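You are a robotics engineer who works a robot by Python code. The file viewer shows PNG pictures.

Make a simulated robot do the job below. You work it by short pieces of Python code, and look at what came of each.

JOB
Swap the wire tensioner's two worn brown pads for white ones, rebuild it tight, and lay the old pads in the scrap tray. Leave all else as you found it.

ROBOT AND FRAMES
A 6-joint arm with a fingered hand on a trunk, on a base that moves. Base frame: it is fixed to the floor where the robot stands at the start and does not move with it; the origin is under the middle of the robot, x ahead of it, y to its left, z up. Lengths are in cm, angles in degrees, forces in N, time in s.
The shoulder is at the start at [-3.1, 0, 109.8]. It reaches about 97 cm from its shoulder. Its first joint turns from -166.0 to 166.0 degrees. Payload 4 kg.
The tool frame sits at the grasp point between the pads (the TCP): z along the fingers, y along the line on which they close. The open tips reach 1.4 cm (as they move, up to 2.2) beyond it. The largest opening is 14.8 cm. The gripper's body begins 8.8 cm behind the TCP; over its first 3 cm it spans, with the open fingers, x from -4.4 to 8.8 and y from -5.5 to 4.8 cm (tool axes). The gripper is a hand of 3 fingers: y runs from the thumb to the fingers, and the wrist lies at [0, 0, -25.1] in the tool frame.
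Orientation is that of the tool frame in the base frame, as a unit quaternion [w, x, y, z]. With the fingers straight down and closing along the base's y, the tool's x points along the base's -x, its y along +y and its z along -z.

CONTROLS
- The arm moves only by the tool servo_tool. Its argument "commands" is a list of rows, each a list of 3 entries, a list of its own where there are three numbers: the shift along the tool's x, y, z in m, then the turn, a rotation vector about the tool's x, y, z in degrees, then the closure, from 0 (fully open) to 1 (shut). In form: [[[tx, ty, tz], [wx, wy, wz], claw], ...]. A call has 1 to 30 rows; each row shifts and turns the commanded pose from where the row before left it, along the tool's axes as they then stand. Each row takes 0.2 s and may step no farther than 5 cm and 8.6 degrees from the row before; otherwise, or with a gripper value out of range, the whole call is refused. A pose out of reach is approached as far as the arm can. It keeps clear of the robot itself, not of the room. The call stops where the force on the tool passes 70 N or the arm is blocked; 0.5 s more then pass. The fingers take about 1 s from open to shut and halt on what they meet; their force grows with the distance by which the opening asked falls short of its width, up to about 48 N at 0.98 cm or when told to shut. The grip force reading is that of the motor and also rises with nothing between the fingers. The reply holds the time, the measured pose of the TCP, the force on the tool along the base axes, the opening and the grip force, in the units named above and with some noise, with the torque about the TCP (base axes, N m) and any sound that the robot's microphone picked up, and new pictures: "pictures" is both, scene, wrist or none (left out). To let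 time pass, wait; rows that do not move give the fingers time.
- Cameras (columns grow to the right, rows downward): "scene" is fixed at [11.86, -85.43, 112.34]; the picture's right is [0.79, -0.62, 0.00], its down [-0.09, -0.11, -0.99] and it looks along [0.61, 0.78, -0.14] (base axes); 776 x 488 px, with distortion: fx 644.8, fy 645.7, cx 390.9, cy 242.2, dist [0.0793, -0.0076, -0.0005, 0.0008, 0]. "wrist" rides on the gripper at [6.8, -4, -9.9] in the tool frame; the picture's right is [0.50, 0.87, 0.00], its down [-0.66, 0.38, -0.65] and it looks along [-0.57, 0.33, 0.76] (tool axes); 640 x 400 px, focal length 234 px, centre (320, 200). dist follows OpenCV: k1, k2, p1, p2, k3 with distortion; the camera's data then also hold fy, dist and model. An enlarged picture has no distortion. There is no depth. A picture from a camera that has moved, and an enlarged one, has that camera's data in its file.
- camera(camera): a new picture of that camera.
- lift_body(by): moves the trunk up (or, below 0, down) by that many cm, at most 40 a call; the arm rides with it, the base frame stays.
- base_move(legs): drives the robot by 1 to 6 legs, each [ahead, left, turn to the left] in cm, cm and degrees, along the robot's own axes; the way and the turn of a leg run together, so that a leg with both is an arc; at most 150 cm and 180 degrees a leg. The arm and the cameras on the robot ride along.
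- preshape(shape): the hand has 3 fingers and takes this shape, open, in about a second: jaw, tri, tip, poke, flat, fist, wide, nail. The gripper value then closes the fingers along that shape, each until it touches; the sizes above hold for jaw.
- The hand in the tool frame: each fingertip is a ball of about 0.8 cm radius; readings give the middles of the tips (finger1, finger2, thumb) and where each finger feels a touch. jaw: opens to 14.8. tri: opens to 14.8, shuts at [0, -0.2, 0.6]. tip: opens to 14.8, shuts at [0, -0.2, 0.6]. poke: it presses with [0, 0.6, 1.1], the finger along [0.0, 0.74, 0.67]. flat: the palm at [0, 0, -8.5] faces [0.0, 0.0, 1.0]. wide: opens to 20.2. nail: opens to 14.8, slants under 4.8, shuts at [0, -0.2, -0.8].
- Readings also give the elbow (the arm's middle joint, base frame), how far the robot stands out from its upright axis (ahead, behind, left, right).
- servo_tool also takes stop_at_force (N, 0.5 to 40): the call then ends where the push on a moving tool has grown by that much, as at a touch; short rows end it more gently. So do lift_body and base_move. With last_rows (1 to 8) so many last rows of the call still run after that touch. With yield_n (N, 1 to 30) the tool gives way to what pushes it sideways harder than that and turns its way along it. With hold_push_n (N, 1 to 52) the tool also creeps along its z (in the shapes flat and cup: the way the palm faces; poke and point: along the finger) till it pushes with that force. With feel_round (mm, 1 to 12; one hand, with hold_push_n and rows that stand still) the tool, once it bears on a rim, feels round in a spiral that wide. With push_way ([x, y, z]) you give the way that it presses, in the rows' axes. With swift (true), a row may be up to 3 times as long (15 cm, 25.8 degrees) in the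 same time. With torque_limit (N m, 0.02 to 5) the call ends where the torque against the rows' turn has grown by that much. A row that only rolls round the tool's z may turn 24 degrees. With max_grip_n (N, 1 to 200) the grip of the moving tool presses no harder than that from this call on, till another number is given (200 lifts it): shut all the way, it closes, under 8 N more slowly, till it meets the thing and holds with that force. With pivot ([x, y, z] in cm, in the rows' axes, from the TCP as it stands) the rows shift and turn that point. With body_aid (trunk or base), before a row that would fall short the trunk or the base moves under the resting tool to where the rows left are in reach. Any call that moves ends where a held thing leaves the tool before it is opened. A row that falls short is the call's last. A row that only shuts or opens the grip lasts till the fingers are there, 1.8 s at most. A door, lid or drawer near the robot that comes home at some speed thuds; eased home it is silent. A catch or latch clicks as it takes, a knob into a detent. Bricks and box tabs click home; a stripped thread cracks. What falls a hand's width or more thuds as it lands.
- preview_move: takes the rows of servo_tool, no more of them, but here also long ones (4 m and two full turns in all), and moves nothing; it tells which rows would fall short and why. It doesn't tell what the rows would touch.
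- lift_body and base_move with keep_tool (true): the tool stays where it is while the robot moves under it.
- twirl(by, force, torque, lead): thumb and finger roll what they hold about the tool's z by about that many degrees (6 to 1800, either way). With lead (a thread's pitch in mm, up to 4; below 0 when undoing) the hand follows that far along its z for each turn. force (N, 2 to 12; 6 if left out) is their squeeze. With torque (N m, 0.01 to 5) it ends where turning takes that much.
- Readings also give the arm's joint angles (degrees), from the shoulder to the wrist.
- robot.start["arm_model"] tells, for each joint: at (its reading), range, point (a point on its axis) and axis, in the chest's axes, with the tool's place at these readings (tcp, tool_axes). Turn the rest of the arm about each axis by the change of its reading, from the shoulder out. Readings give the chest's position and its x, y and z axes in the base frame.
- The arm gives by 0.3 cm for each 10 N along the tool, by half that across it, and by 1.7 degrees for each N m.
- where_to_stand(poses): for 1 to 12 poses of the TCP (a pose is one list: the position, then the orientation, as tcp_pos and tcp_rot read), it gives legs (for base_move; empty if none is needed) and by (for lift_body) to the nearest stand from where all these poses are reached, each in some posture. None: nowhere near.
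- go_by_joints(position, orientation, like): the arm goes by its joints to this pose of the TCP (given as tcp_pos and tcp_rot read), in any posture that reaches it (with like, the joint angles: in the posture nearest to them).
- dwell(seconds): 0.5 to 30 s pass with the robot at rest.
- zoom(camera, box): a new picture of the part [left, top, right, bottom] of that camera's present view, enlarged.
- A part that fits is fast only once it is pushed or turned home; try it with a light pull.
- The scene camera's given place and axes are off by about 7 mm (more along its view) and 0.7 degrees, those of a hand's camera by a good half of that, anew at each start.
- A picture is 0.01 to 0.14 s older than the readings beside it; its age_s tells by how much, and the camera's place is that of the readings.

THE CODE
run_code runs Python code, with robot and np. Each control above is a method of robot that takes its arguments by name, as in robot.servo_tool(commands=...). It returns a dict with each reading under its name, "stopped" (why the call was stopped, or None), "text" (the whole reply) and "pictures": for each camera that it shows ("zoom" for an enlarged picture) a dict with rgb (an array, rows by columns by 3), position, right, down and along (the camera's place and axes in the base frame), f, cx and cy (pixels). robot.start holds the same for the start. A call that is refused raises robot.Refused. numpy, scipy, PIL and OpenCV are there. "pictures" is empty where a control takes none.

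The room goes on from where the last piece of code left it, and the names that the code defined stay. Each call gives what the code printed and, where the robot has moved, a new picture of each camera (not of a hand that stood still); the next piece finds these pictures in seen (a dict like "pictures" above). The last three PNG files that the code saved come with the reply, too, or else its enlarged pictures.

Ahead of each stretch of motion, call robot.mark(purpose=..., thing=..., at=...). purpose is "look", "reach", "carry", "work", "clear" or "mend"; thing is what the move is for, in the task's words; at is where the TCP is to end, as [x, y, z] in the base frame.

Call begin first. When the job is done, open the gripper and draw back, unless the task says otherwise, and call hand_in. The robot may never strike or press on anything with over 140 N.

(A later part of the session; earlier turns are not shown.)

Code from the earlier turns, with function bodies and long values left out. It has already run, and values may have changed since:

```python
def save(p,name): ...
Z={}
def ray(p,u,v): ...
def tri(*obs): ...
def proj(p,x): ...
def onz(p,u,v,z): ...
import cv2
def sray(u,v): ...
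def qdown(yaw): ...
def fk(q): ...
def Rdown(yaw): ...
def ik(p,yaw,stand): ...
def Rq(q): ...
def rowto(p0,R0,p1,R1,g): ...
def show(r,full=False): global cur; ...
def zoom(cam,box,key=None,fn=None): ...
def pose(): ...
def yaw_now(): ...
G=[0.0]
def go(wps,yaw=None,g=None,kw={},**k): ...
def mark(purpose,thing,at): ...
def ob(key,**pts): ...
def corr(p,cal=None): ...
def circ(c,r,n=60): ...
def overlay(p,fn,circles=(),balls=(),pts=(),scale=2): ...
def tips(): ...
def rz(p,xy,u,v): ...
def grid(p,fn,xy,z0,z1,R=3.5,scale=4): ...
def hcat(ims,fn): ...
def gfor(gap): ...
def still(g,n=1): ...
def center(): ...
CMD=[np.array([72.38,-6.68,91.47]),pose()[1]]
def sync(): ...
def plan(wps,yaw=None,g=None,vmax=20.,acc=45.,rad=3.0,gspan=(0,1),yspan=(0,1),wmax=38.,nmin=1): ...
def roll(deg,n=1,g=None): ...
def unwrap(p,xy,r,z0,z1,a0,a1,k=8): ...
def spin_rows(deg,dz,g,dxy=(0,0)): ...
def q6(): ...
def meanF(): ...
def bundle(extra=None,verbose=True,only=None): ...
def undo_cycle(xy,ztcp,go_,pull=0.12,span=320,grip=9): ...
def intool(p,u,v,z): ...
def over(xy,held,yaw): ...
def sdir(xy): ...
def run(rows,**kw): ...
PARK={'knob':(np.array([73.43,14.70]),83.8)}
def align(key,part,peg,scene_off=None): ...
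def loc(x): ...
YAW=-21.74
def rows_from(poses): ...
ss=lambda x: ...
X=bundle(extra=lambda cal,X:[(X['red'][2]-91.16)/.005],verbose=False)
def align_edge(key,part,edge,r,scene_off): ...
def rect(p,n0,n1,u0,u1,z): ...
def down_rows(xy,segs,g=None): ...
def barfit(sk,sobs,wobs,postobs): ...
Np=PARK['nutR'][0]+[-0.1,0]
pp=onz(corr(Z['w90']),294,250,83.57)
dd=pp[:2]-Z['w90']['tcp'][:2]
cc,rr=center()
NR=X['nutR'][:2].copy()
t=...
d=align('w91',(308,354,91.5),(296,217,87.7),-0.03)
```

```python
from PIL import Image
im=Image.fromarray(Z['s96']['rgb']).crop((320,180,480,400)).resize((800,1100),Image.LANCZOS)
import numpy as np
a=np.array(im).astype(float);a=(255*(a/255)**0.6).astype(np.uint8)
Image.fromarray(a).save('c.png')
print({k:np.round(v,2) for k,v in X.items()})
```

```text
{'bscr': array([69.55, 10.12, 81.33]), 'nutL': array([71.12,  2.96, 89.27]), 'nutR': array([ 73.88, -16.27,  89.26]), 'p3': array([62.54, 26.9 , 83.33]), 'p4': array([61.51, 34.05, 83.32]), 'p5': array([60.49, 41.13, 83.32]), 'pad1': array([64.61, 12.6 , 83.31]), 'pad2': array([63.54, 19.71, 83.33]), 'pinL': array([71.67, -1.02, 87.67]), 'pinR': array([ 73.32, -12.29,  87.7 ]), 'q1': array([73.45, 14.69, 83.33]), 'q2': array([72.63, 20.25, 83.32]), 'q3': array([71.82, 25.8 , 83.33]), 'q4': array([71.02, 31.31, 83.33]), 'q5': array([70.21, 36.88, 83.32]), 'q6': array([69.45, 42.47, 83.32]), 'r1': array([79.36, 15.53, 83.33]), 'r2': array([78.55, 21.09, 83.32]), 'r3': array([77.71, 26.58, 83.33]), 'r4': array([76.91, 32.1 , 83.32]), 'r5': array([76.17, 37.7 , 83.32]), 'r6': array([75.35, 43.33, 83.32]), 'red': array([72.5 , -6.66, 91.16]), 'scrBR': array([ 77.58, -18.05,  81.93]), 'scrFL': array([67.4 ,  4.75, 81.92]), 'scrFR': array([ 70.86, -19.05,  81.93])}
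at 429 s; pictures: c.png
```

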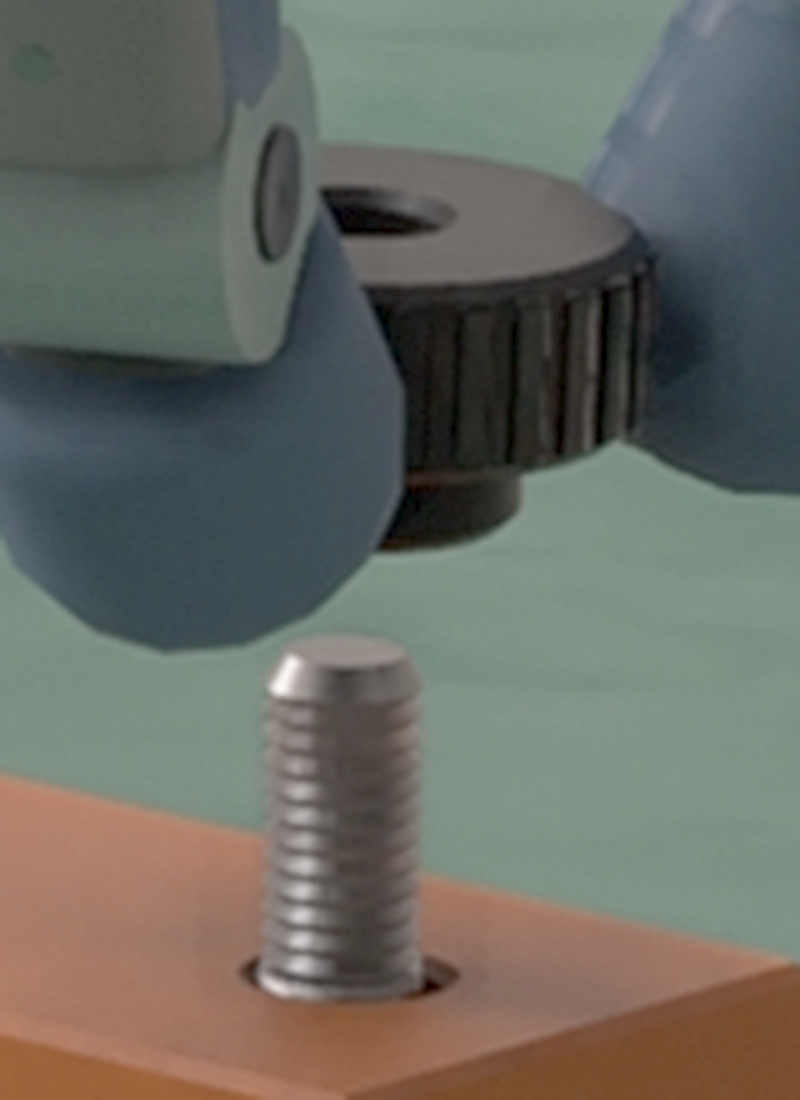

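```python
d=align('w96',(309,353,91.5),(296,217,87.7),0.02)
lag=(pose()[0]-CMD[0])[:2]
t=CMD[0][:2]-d+0.35*lag
print(t)
mark('carry','right black nut onto its post',[*t,89.5])
run(down_rows(t,[(90.55,1.0)]),stop_at_force=3)
zoom('scene',[365,255,494,336],'s97','s97.png')
zoom('wrist',[240,100,410,206],'w97','w97.png')
grid(Z['s97'],'g.png',NR,87,92.5,2.5)
```

```text
part [ 73.74 -16.23] peg [ 73.96 -16.21] offset [-0.23 -0.01] scene-right -0.16
fused [-0.21 -0.21]
[ 74.17 -15.95]
t 430.2 p [74.1, -15.97, 90.69] rpy [-0.02 -0.26 61.85] F [-1.0, 1.3, -0.8] T [-0.03, 0.0, -0.04] gap 2.13 gf 9.2 stop None
    fingertips: [[1.9, 1.12, 0.58], [-1.44, 0.88, 0.56], [0.0, -1.89, 0.59]]
    touch: [[1.47, 0.74, 0.61], [-0.91, 0.57, 0.62], [0.16, -1.44, 0.61]]
    joints allow a turn about the tool's z of: [330.0, -10.0]
    meas-cmd [-0.07 -0.02  0.14]
at 430 s; pictures: scene, wrist, s97.png, w97.png, g.png
```

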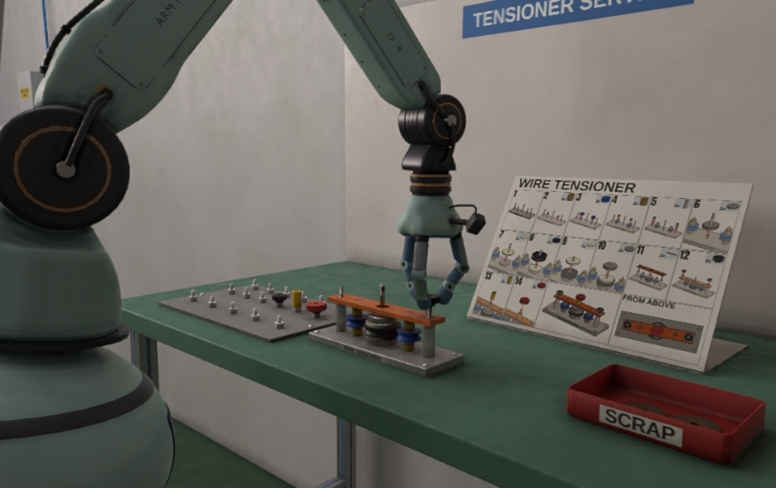

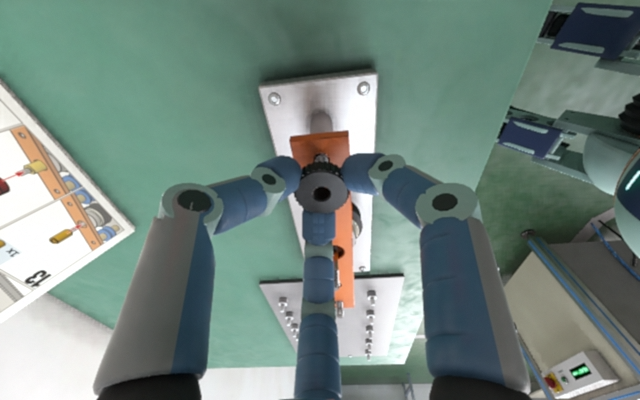

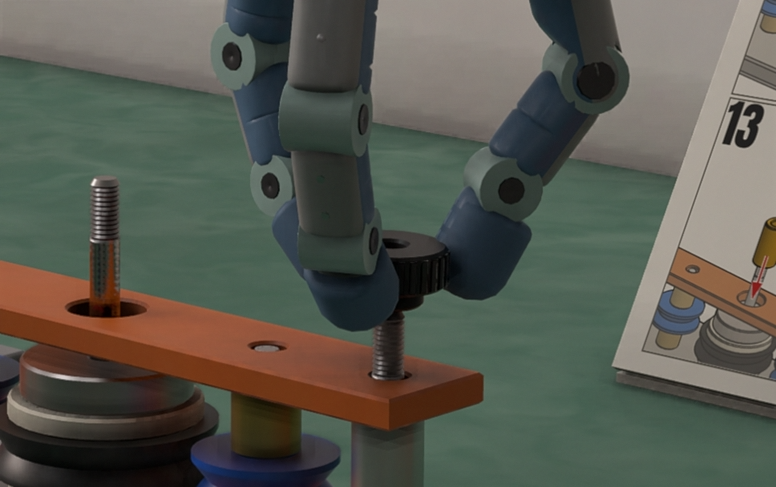

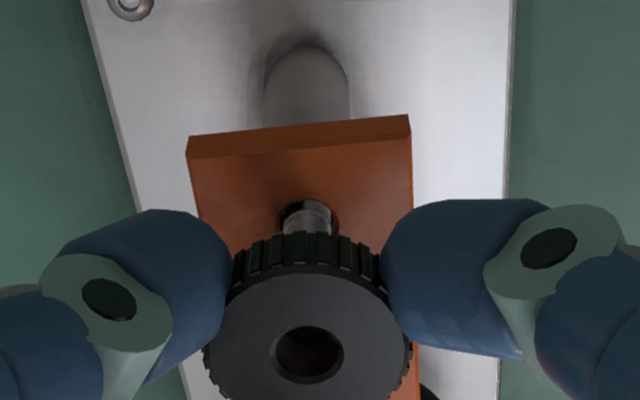

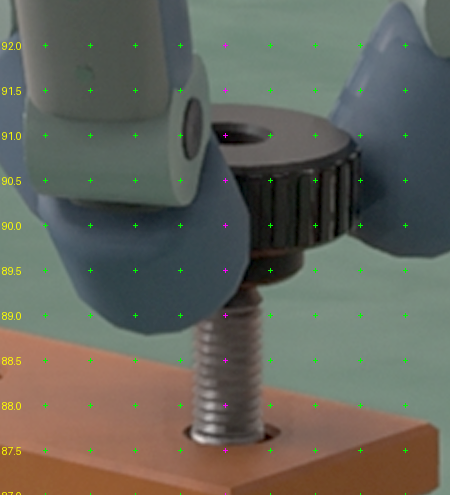

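```python
d=align('w97',(307.5,354,90.98),(307,225,87.7),0.0)
t=CMD[0][:2]-0.5*d
r=run(down_rows(t,[(89.2,0.8)]),stop_at_force=3.5)
zoom('scene',[365,255,494,336],'s98','s98.png')
zoom('wrist',[240,100,410,206],'w98','w98.png')
grid(Z['s98'],'g.png',NR,87,92.5,2.5)
```

```text
part [ 74.08 -16.19] peg [ 74.09 -16.28] offset [-0.02  0.09] scene-right -0.07
fused [-0.01  0.01]
t 432.2 p [74.05, -16.0, 89.32] rpy [-0.08 -0.35 61.85] F [1.2, -0.1, 2.5] T [-0.02, -0.07, 0.04] gap 2.13 gf 8.9 stop None
    fingertips: [[1.81, 1.06, 0.6], [-1.44, 0.88, 0.56], [0.0, -1.89, 0.59]]
    touch: [[1.52, 0.73, 0.66], [-0.95, 0.49, 0.62], [0.14, -1.37, 0.64]]
    joints allow a turn about the tool's z of: [330.0, -10.0]
    meas-cmd [-0.12 -0.05  0.12]
at 432 s; pictures: scene, wrist, s98.png, w98.png, g.png
```

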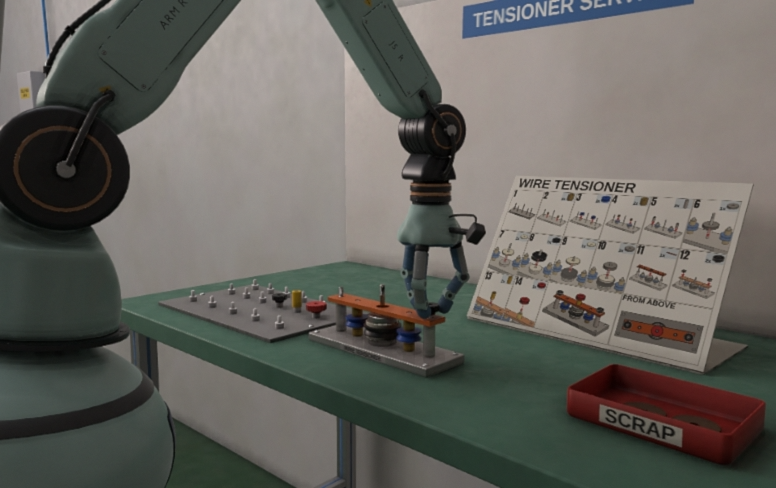

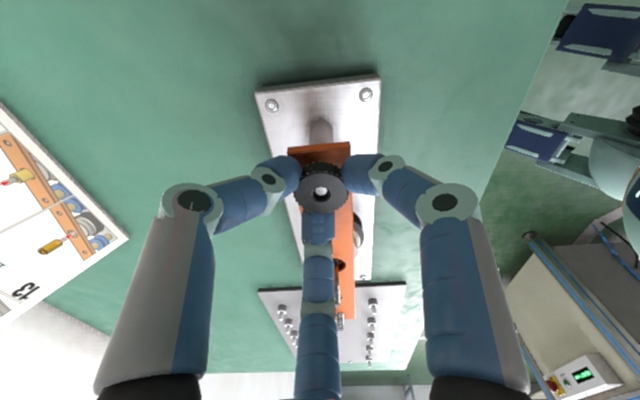

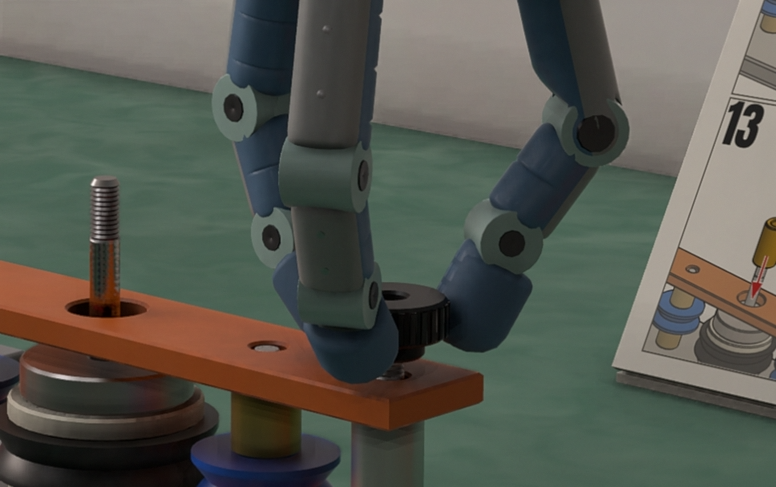

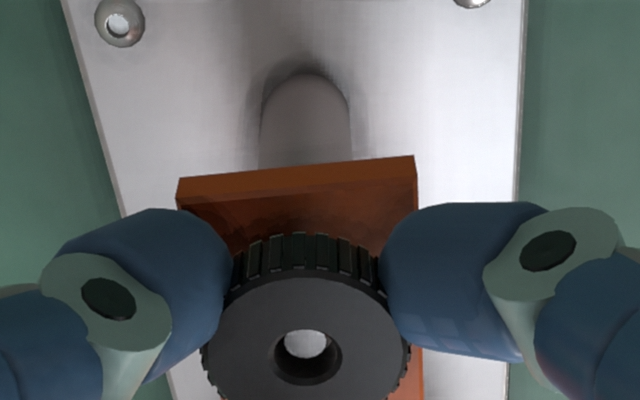

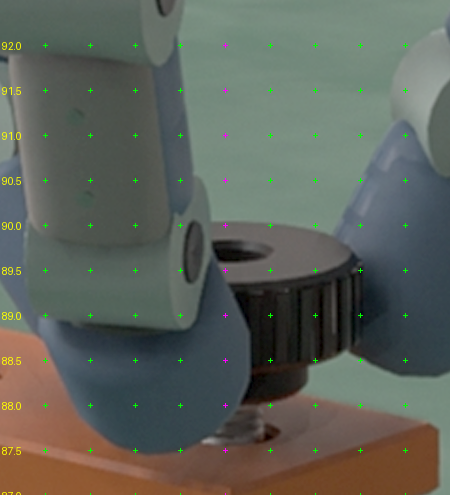

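```python
def spin_pivot(deg,dz,piv,**kw):
    """roll about an upright axis through piv (tool frame, cm)"""
    p0,R0=CMD[0].copy(),CMD[1]
    rows=spin_rows(deg,dz,1.0)
    r=run(rows,pivot=[float(piv[0]),float(piv[1]),0.],**kw)
    pv=np.array([piv[0],piv[1],0.])
    CMD[0]=CMD[0]+R0.apply(pv)-CMD[1].apply(pv)
    print('    meas-cmd (pivot)',pose()[0]-CMD[0])
    return r
c,rad=center();p,R=pose();piv=R.inv().apply(c-p);print(c,rad,piv)
mark('work','screw the right black nut down',[*NR,88.95])
try:
    r=spin_pivot(160-q6(),-0.16,piv,torque_limit=0.25)
except robot.Refused as e:
    print('refused',e)
print(q6(),center())
zoom('scene',[365,255,494,336],'s99','s99.png')
grid(Z['s99'],'g.png',NR,87,92.5,2.5)
```

```text
[ 73.95 -16.21  88.74] 1.8986110330747237 [ 0.24 -0.01  0.58]
t 435.8 p [74.08, -15.97, 89.29] rpy [  0.07  -0.09 102.75] F [-1.4, 2.2, 2.2] T [0.01, -0.04, 0.05] gap 2.05 gf 9.3 stop None
    fingertips: [[1.81, 1.06, 0.6], [-1.44, 0.88, 0.56], [0.04, -1.74, 0.63]]
    touch: [[1.56, 0.71, 0.56], [-0.92, 0.58, 0.67], [0.15, -1.28, 0.73]]
    joints allow a turn about the tool's z of: [10.0, -330.0]
    meas-cmd [-0.09 -0.02  0.25]
    meas-cmd (pivot) [ 0.08 -0.03  0.25]
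161.0 (array([ 74.04, -16.22,  88.69]), 1.8473378775973046)
at 436 s; pictures: scene, wrist, s99.png, g.png
```

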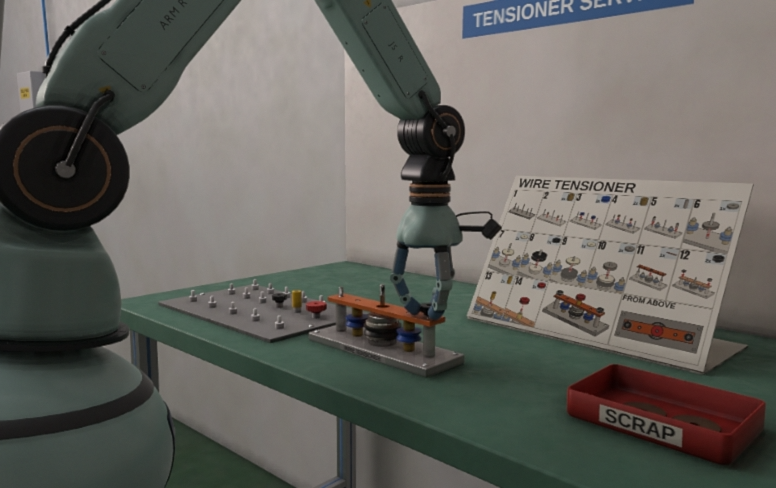

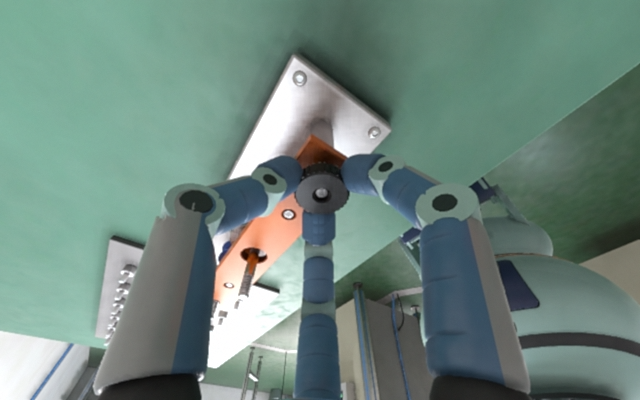

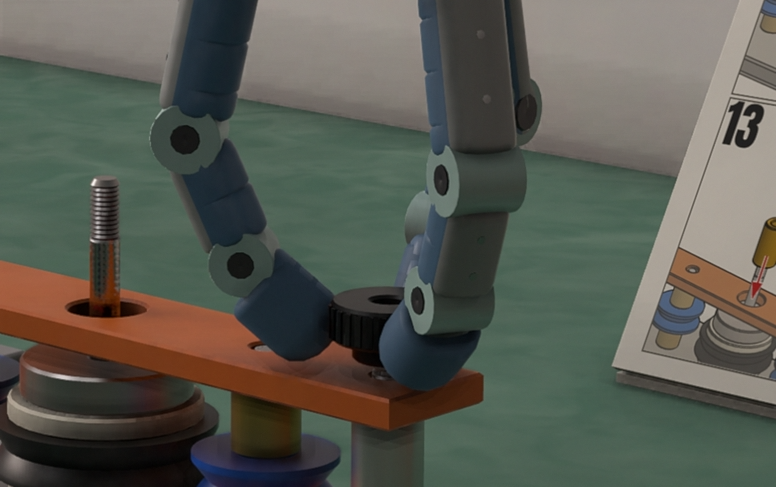

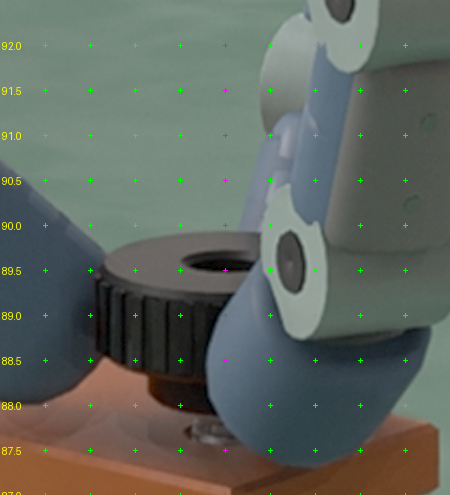

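```python
def do_cycle(xy,ztcp,go_,grip=9,tl=0.15,sink=0.1,span=320):
    """return stroke (open), grip, tightening stroke that ends at the seat"""
    back=-160-q6()
    rows=spin_rows(back,ztcp-CMD[0][2],go_,np.array(xy)-CMD[0][:2])
    if G[0]>0.99: rows=still(go_)+rows
    run(rows+still(1.0),max_grip_n=grip)
    a0=q6()
    r=run(spin_rows(min(span,160-a0),-sink,1.0),torque_limit=tl)
    print('  stroke',round(q6()-a0,1),'centre',center())
    return r
xyR=np.array([73.95,-16.21])
for z in (89.2,89.12):
    r=do_cycle(xyR,z,gfor(4.0))
    if r['stopped']: break
zoom('scene',[365,255,494,336],'s100','s100.png')
grid(Z['s100'],'g.png',NR,87,92.5,2.5)
```

```text
t 441.6 p [73.95, -16.17, 89.13] rpy [ 0.04 -0.16 64.11] F [0.5, 0.2, -0.2] T [0.02, 0.01, 0.03] gap 2.43 gf 6.8 stop None
    fingertips: [[1.73, 0.97, 0.54], [-1.7, 0.98, 0.63], [-0.02, -1.94, 0.57]]
    touch: [[1.26, 0.58, 0.59], [-1.25, 0.65, 0.52], [0.11, -1.36, 0.6]]
    joints allow a turn about the tool's z of: [330.0, -10.0]
    meas-cmd [ 0.    0.04 -0.07]
t 445.4 p [73.95, -16.16, 89.1] rpy [ -0.16   0.02 104.22] F [0.5, -0.3, 1.0] T [0.02, 0.0, 0.06] gap 2.33 gf 6.7 stop None
    fingertips: [[1.65, 0.93, 0.6], [-1.71, 0.91, 0.56], [-0.04, -2.12, 0.52]]
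    touch: [[1.28, 0.52, 0.64], [-1.24, 0.56, 0.62], [0.06, -1.42, 0.65]]
    joints allow a turn about the tool's z of: [10.0, -330.0]
    meas-cmd [ 0.    0.05 -0.  ]
  stroke 320.2 centre (array([ 74.08, -16.1 ,  88.54]), 1.98419754592104)
t 450.9 p [73.88, -16.31, 89.06] rpy [-0.16 -0.04 63.19] F [1.0, -1.0, 0.0] T [-0.02, -0.04, -0.02] gap 2.12 gf 5.9 stop None
    fingertips: [[1.65, 1.07, 0.63], [-1.85, 1.07, 0.57], [0.11, -1.97, 0.7]]
    touch: [[1.08, 0.55, 0.57], [-1.25, 0.71, 0.59], [-0.17, -1.4, 0.69]]
    joints allow a turn about the tool's z of: [330.0, -10.0]
    meas-cmd [-0.07 -0.1  -0.06]
t 454.5 p [73.99, -16.29, 89.05] rpy [ -0.43  -0.19 103.33] F [2.0, -2.1, -0.5] T [0.01, -0.01, 0.02] gap 2.15 gf 9.6 stop None
    fingertips: [[1.49, 0.95, 0.52], [-1.77, 0.94, 0.56], [0.0, -1.86, 0.76]]
    touch: [[1.05, 0.6, 0.5], [-1.38, 0.67, 0.52], [-0.12, -1.39, 0.72]]
    joints allow a turn about the tool's z of: [10.0, -330.0]
    meas-cmd [ 0.04 -0.08  0.03]
  stroke 319.4 centre (array([ 73.95, -16.16,  88.44]), 1.8783065873893872)
at 455 s; pictures: scene, wrist, s100.png, g.png
```

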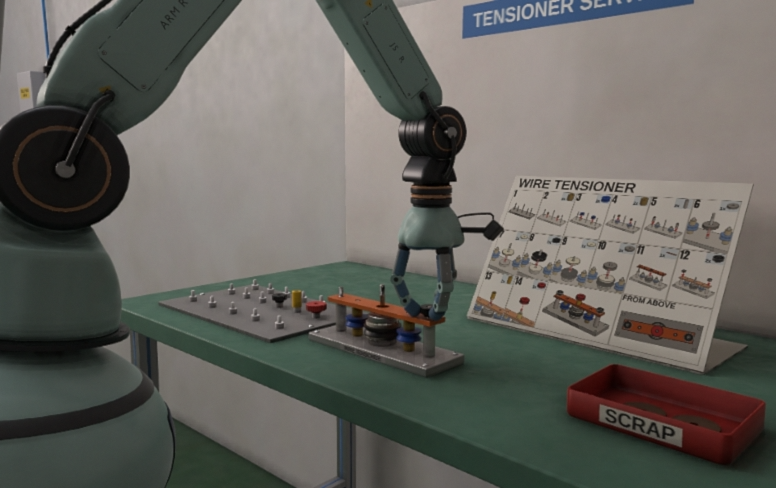

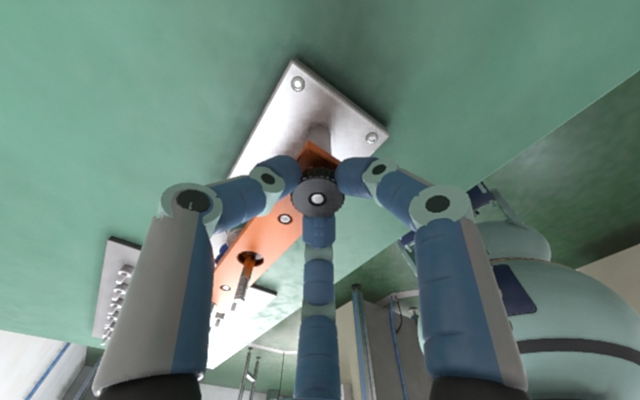

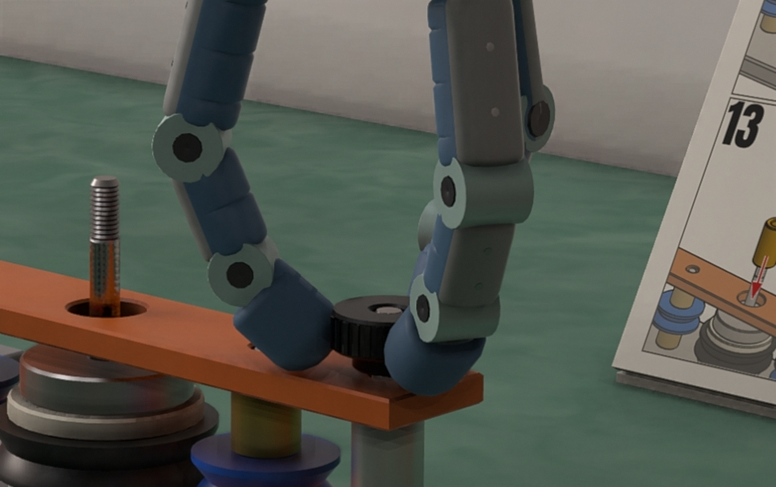

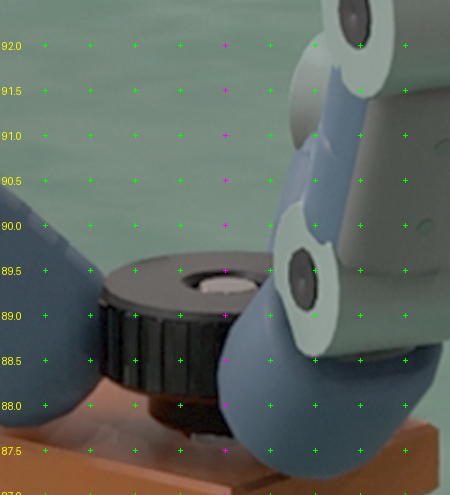

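```python
xyR=np.array([73.96,-16.17])
for z in (89.1,89.06,89.03):
    r=do_cycle(xyR,z,gfor(4.0),sink=0.06)
    if r['stopped']: break
zoom('scene',[365,255,494,336],'s101','s101.png')
grid(Z['s101'],'g.png',NR,87,92.5,2.5)
```

```text
t 460.2 p [73.92, -16.25, 89.16] rpy [ 0.04 -0.16 62.93] F [0.3, 0.0, -0.2] T [-0.01, -0.02, -0.03] gap 2.48 gf 6.7 stop None
    fingertips: [[1.67, 1.02, 0.5], [-1.65, 0.98, 0.65], [-0.06, -1.97, 0.57]]
    touch: [[1.21, 0.67, 0.46], [-1.28, 0.6, 0.61], [-0.05, -1.43, 0.56]]
    joints allow a turn about the tool's z of: [330.0, -10.0]
    meas-cmd [-0.04 -0.08  0.06]
t 464.0 p [73.94, -16.22, 88.97] rpy [ -0.02  -0.16 103.24] F [2.1, -2.9, 0.5] T [0.01, -0.02, 0.05] gap 2.31 gf 8.9 stop None
    fingertips: [[1.68, 0.94, 0.5], [-1.67, 0.92, 0.59], [-0.06, -1.97, 0.57]]
    touch: [[1.33, 0.7, 0.55], [-1.36, 0.63, 0.65], [-0.12, -1.53, 0.59]]
    joints allow a turn about the tool's z of: [10.0, -330.0]
    meas-cmd [-0.02 -0.05 -0.07]
  stroke 319.8 centre (array([ 73.98, -16.22,  88.42]), 1.9342558991224952)
t 469.5 p [73.92, -16.23, 89.01] rpy [-0.26  0.02 63.34] F [0.7, 0.4, 0.5] T [0.01, 0.0, 0.03] gap 2.42 gf 6.5 stop None
    fingertips: [[1.69, 1.02, 0.59], [-1.79, 1.04, 0.61], [0.01, -2.1, 0.64]]
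    touch: [[1.09, 0.7, 0.63], [-1.23, 0.63, 0.57], [-0.24, -1.51, 0.64]]
    joints allow a turn about the tool's z of: [330.0, -10.0]
    meas-cmd [-0.04 -0.06 -0.05]
t 473.0 p [74.08, -16.39, 89.09] rpy [ -0.11  -0.04 134.72] F [1.0, -3.7, -0.6] T [-0.01, 0.0, 0.21] gap 2.29 gf 9.0 stop stopped in row 16: the torque grew by the amount asked; the commanded pose is now the measured one
    fingertips: [[1.63, 0.89, 0.49], [-1.53, 1.37, 0.56], [-0.01, -2.03, 0.59]]
    touch: [[1.1, 0.65, 0.54], [-1.12, 0.77, 0.57], [0.05, -1.39, 0.59]]
    joints allow a turn about the tool's z of: [40.0, -300.0]
    stopped in row 16: the torque grew by the amount asked; the commanded pose is now the measured one
    meas-cmd [ 0.12 -0.22  0.06]
  stroke 288.0 centre (array([ 74.02, -16.27,  88.54]), 1.99048625536357)
at 473 s; pictures: scene, wrist, s101.png, g.png
```

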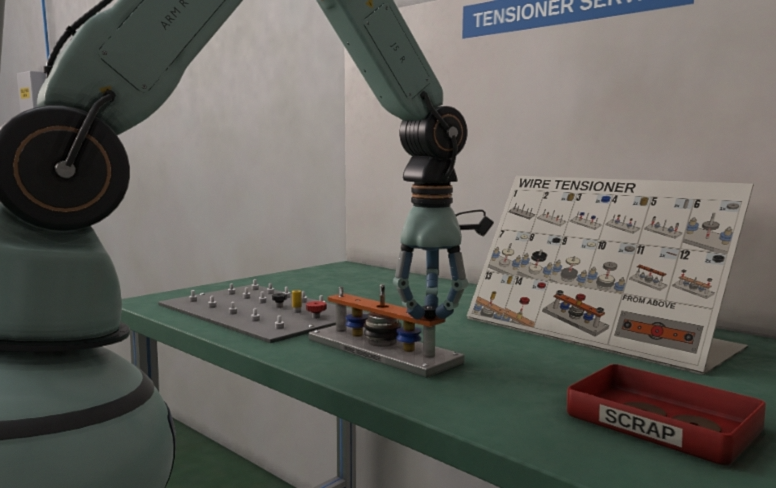

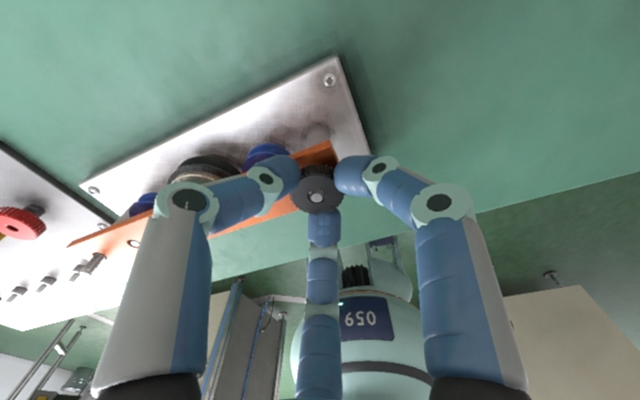

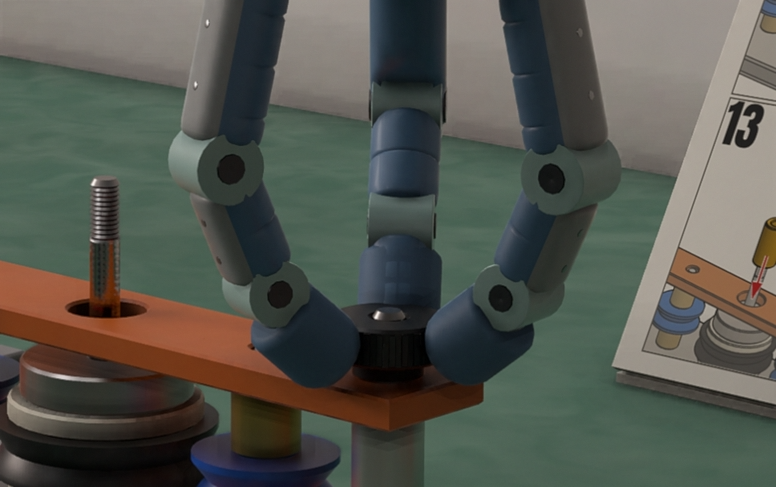

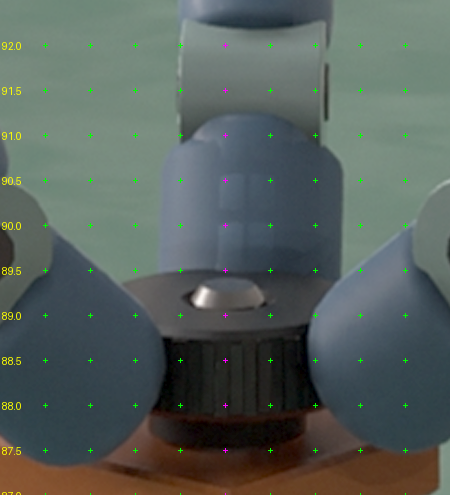

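```python
zoom('scene',[408,295,452,324],'n0');zoom('wrist',[280,160,360,215],'nw0')
CMD[0]=np.array([74.0,-16.3,89.05])+0*CMD[0]
CMD[0]=pose()[0].copy()
r=run(still(1.0,2),max_grip_n=15)
zoom('scene',[408,295,452,324],'n1');zoom('wrist',[280,160,360,215],'nw1')
r=run([[[0.,0.,0.],[0.,0.,3.],1.0]]*8,torque_limit=0.15)
print(q6())
zoom('scene',[408,295,452,324],'n2');zoom('wrist',[280,160,360,215],'nw2')
def bright(k,g=0.55): return Image.fromarray((255*(np.asarray(Z[k]['rgb'])/255.)**g).astype(np.uint8))
hcat([bright(k) for k in ('n0','n1','n2')],'n.png');hcat([bright(k) for k in ('nw0','nw1','nw2')],'nw.png')
```

```text
t 473.4 p [74.08, -16.41, 89.08] rpy [ -0.11  -0.04 134.72] F [0.2, -3.8, -0.8] T [-0.02, 0.0, 0.24] gap 2.29 gf 14.9 stop None
    mean force: [0.66, -3.4, -0.15]
    fingertips: [[1.63, 0.89, 0.49], [-1.51, 1.2, 0.56], [-0.01, -2.03, 0.59]]
    touch: [[1.11, 0.73, 0.44], [-1.21, 0.71, 0.61], [-0.05, -1.53, 0.66]]
    joints allow a turn about the tool's z of: [40.0, -300.0]
    meas-cmd [ 0.   -0.02 -0.01]
t 475.8 p [73.94, -16.05, 89.03] rpy [  0.01  -0.41 110.94] F [-2.1, 6.2, 0.7] T [0.02, 0.02, 0.25] gap 2.29 gf 15.4 stop None
    fingertips: [[1.57, 1.23, 0.61], [-1.69, 0.61, 0.54], [-0.01, -2.03, 0.59]]
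    touch: [[1.17, 0.91, 0.57], [-1.16, 0.5, 0.7], [0.04, -1.54, 0.6]]
    joints allow a turn about the tool's z of: [20.0, -320.0]
    meas-cmd [-0.14  0.34 -0.06]
152.1
at 476 s; pictures: scene, wrist, nw.png
```

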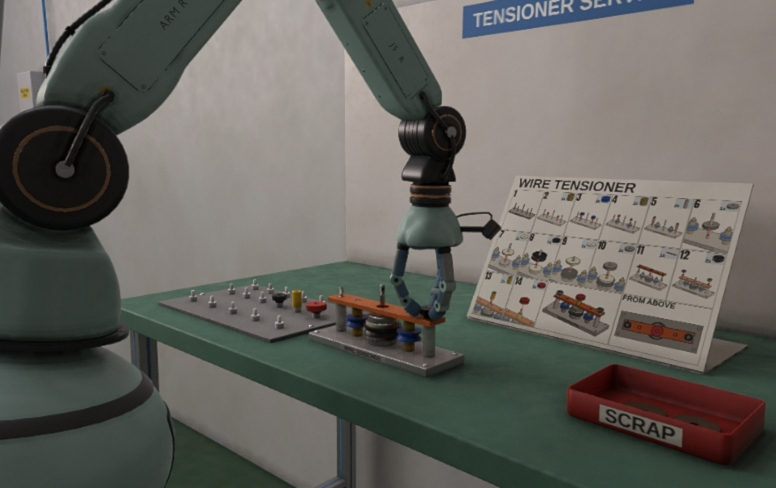

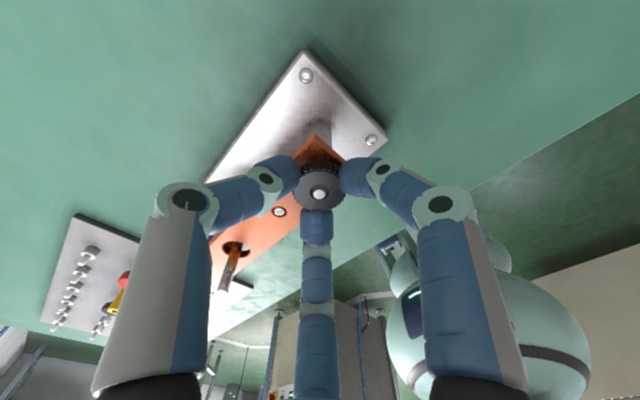

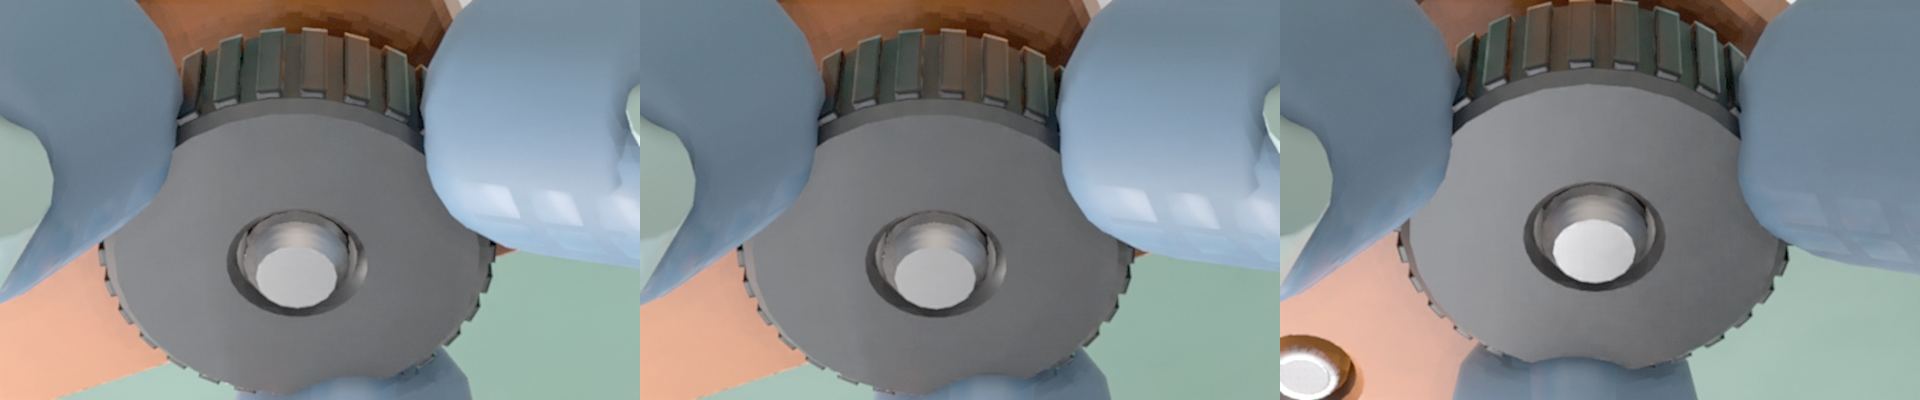

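```python
ims=[bright(k,0.45).crop((200,130,580,420)).resize((570,435)) for k in ('n0','n1','n2')]
hcat(ims,'n.png')
# unwrap the rim of the nut's top as seen by the wrist camera, in the base frame
def unwrap(k,zt,rr=(1.25,1.65)):
    c=corr(Z[k]);return c
for k,uv in (('nw0',(297,263)),('nw1',(936-640,263)),('nw2',(1594-1280,237))):
    c=corr(Z[k]);cen=onz(c,*uv,89.12);print(k,cen)
out=[]
for k,uv in (('nw0',(297,263)),('nw1',(936-640,263)),('nw2',(1594-1280,237))):
    c=corr(Z[k]);cen=onz(c,*uv,89.12)
    th=np.radians(np.arange(0,360,0.2));rs=np.arange(1.2,1.7,0.005)
    TT,RR=np.meshgrid(th,rs);Pw=np.stack([cen[0]+RR*np.cos(TT),cen[1]+RR*np.sin(TT),0*RR+89.02],-1)-c['position']
    dz=Pw@c['along'];Uu=c['cx']+c['f']*(Pw@c['right'])/dz;Vv=c['cy']+c['f']*(Pw@c['down'])/dz
    im=cv2.remap(np.asarray(Z[k]['rgb']).astype(np.uint8),Uu.astype(np.float32),Vv.astype(np.float32),cv2.INTER_CUBIC)
    out.append((255*(im/255.)**.5).astype(np.uint8))
Image.fromarray(np.vstack(out)).save('u.png')
```

```text
nw0 [ 73.94 -16.07  89.12]
nw1 [ 73.96 -16.09  89.12]
nw2 [ 73.92 -16.18  89.12]
at 476 s; pictures: n.png, u.png
```

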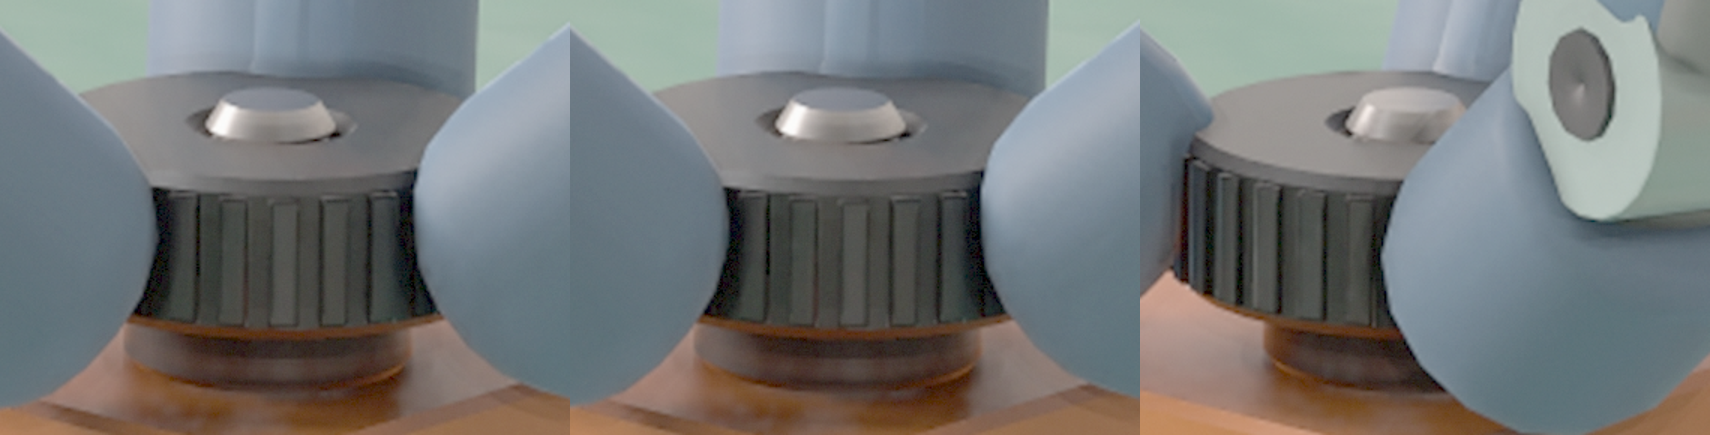

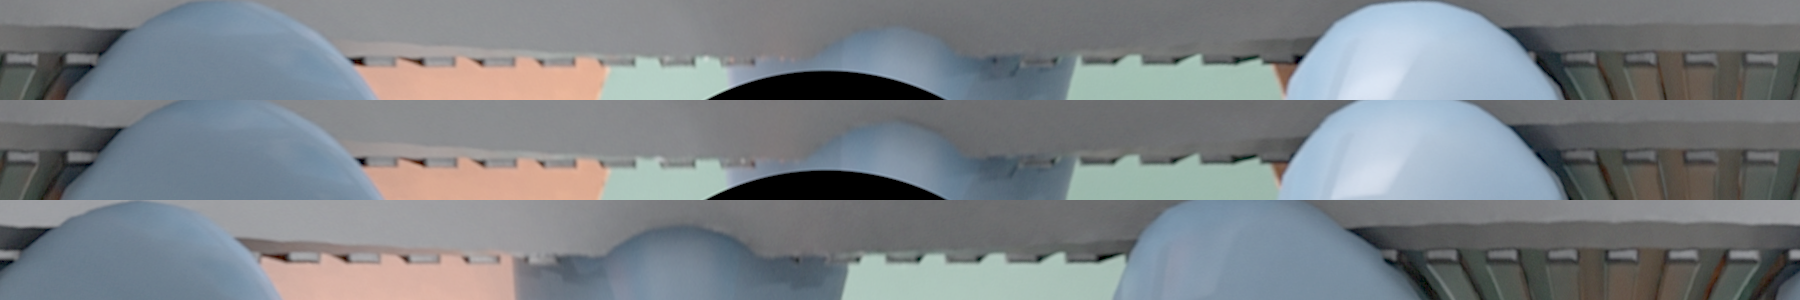

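```python
d=CMD[1].inv().apply(np.r_[np.array([73.96,-16.17])-CMD[0][:2],0])/100
rows=[[[float(d[0]/3),float(d[1]/3),0.],[0.,0.,3.],1.0]]*3+still(1.0,3)
r=run(rows,torque_limit=0.2)
print(q6())
zoom('scene',[408,295,452,324],'n3');zoom('wrist',[280,160,360,215],'nw3')
hcat([bright(k,0.45).crop((200,130,580,420)).resize((570,435)) for k in ('n2','n3')],'n.png');hcat([bright(k) for k in ('nw2','nw3')],'nw.png')
```

```text
t 477.0 p [73.9, -16.0, 89.04] rpy [ -0.02  -0.16 101.61] F [1.0, -1.8, -0.2] T [-0.03, 0.02, 0.16] gap 2.31 gf 15.2 stop None
    mean force: [0.65, -0.47, -0.01]
    fingertips: [[1.86, 0.87, 0.49], [-1.43, 0.9, 0.57], [-0.01, -2.03, 0.59]]
    touch: [[1.42, 0.69, 0.57], [-0.98, 0.63, 0.61], [-0.04, -1.49, 0.59]]
    joints allow a turn about the tool's z of: [10.0, -330.0]
    meas-cmd [-0.07  0.16 -0.05]
162.1
at 477 s; pictures: scene, wrist, n.png, nw.png
```

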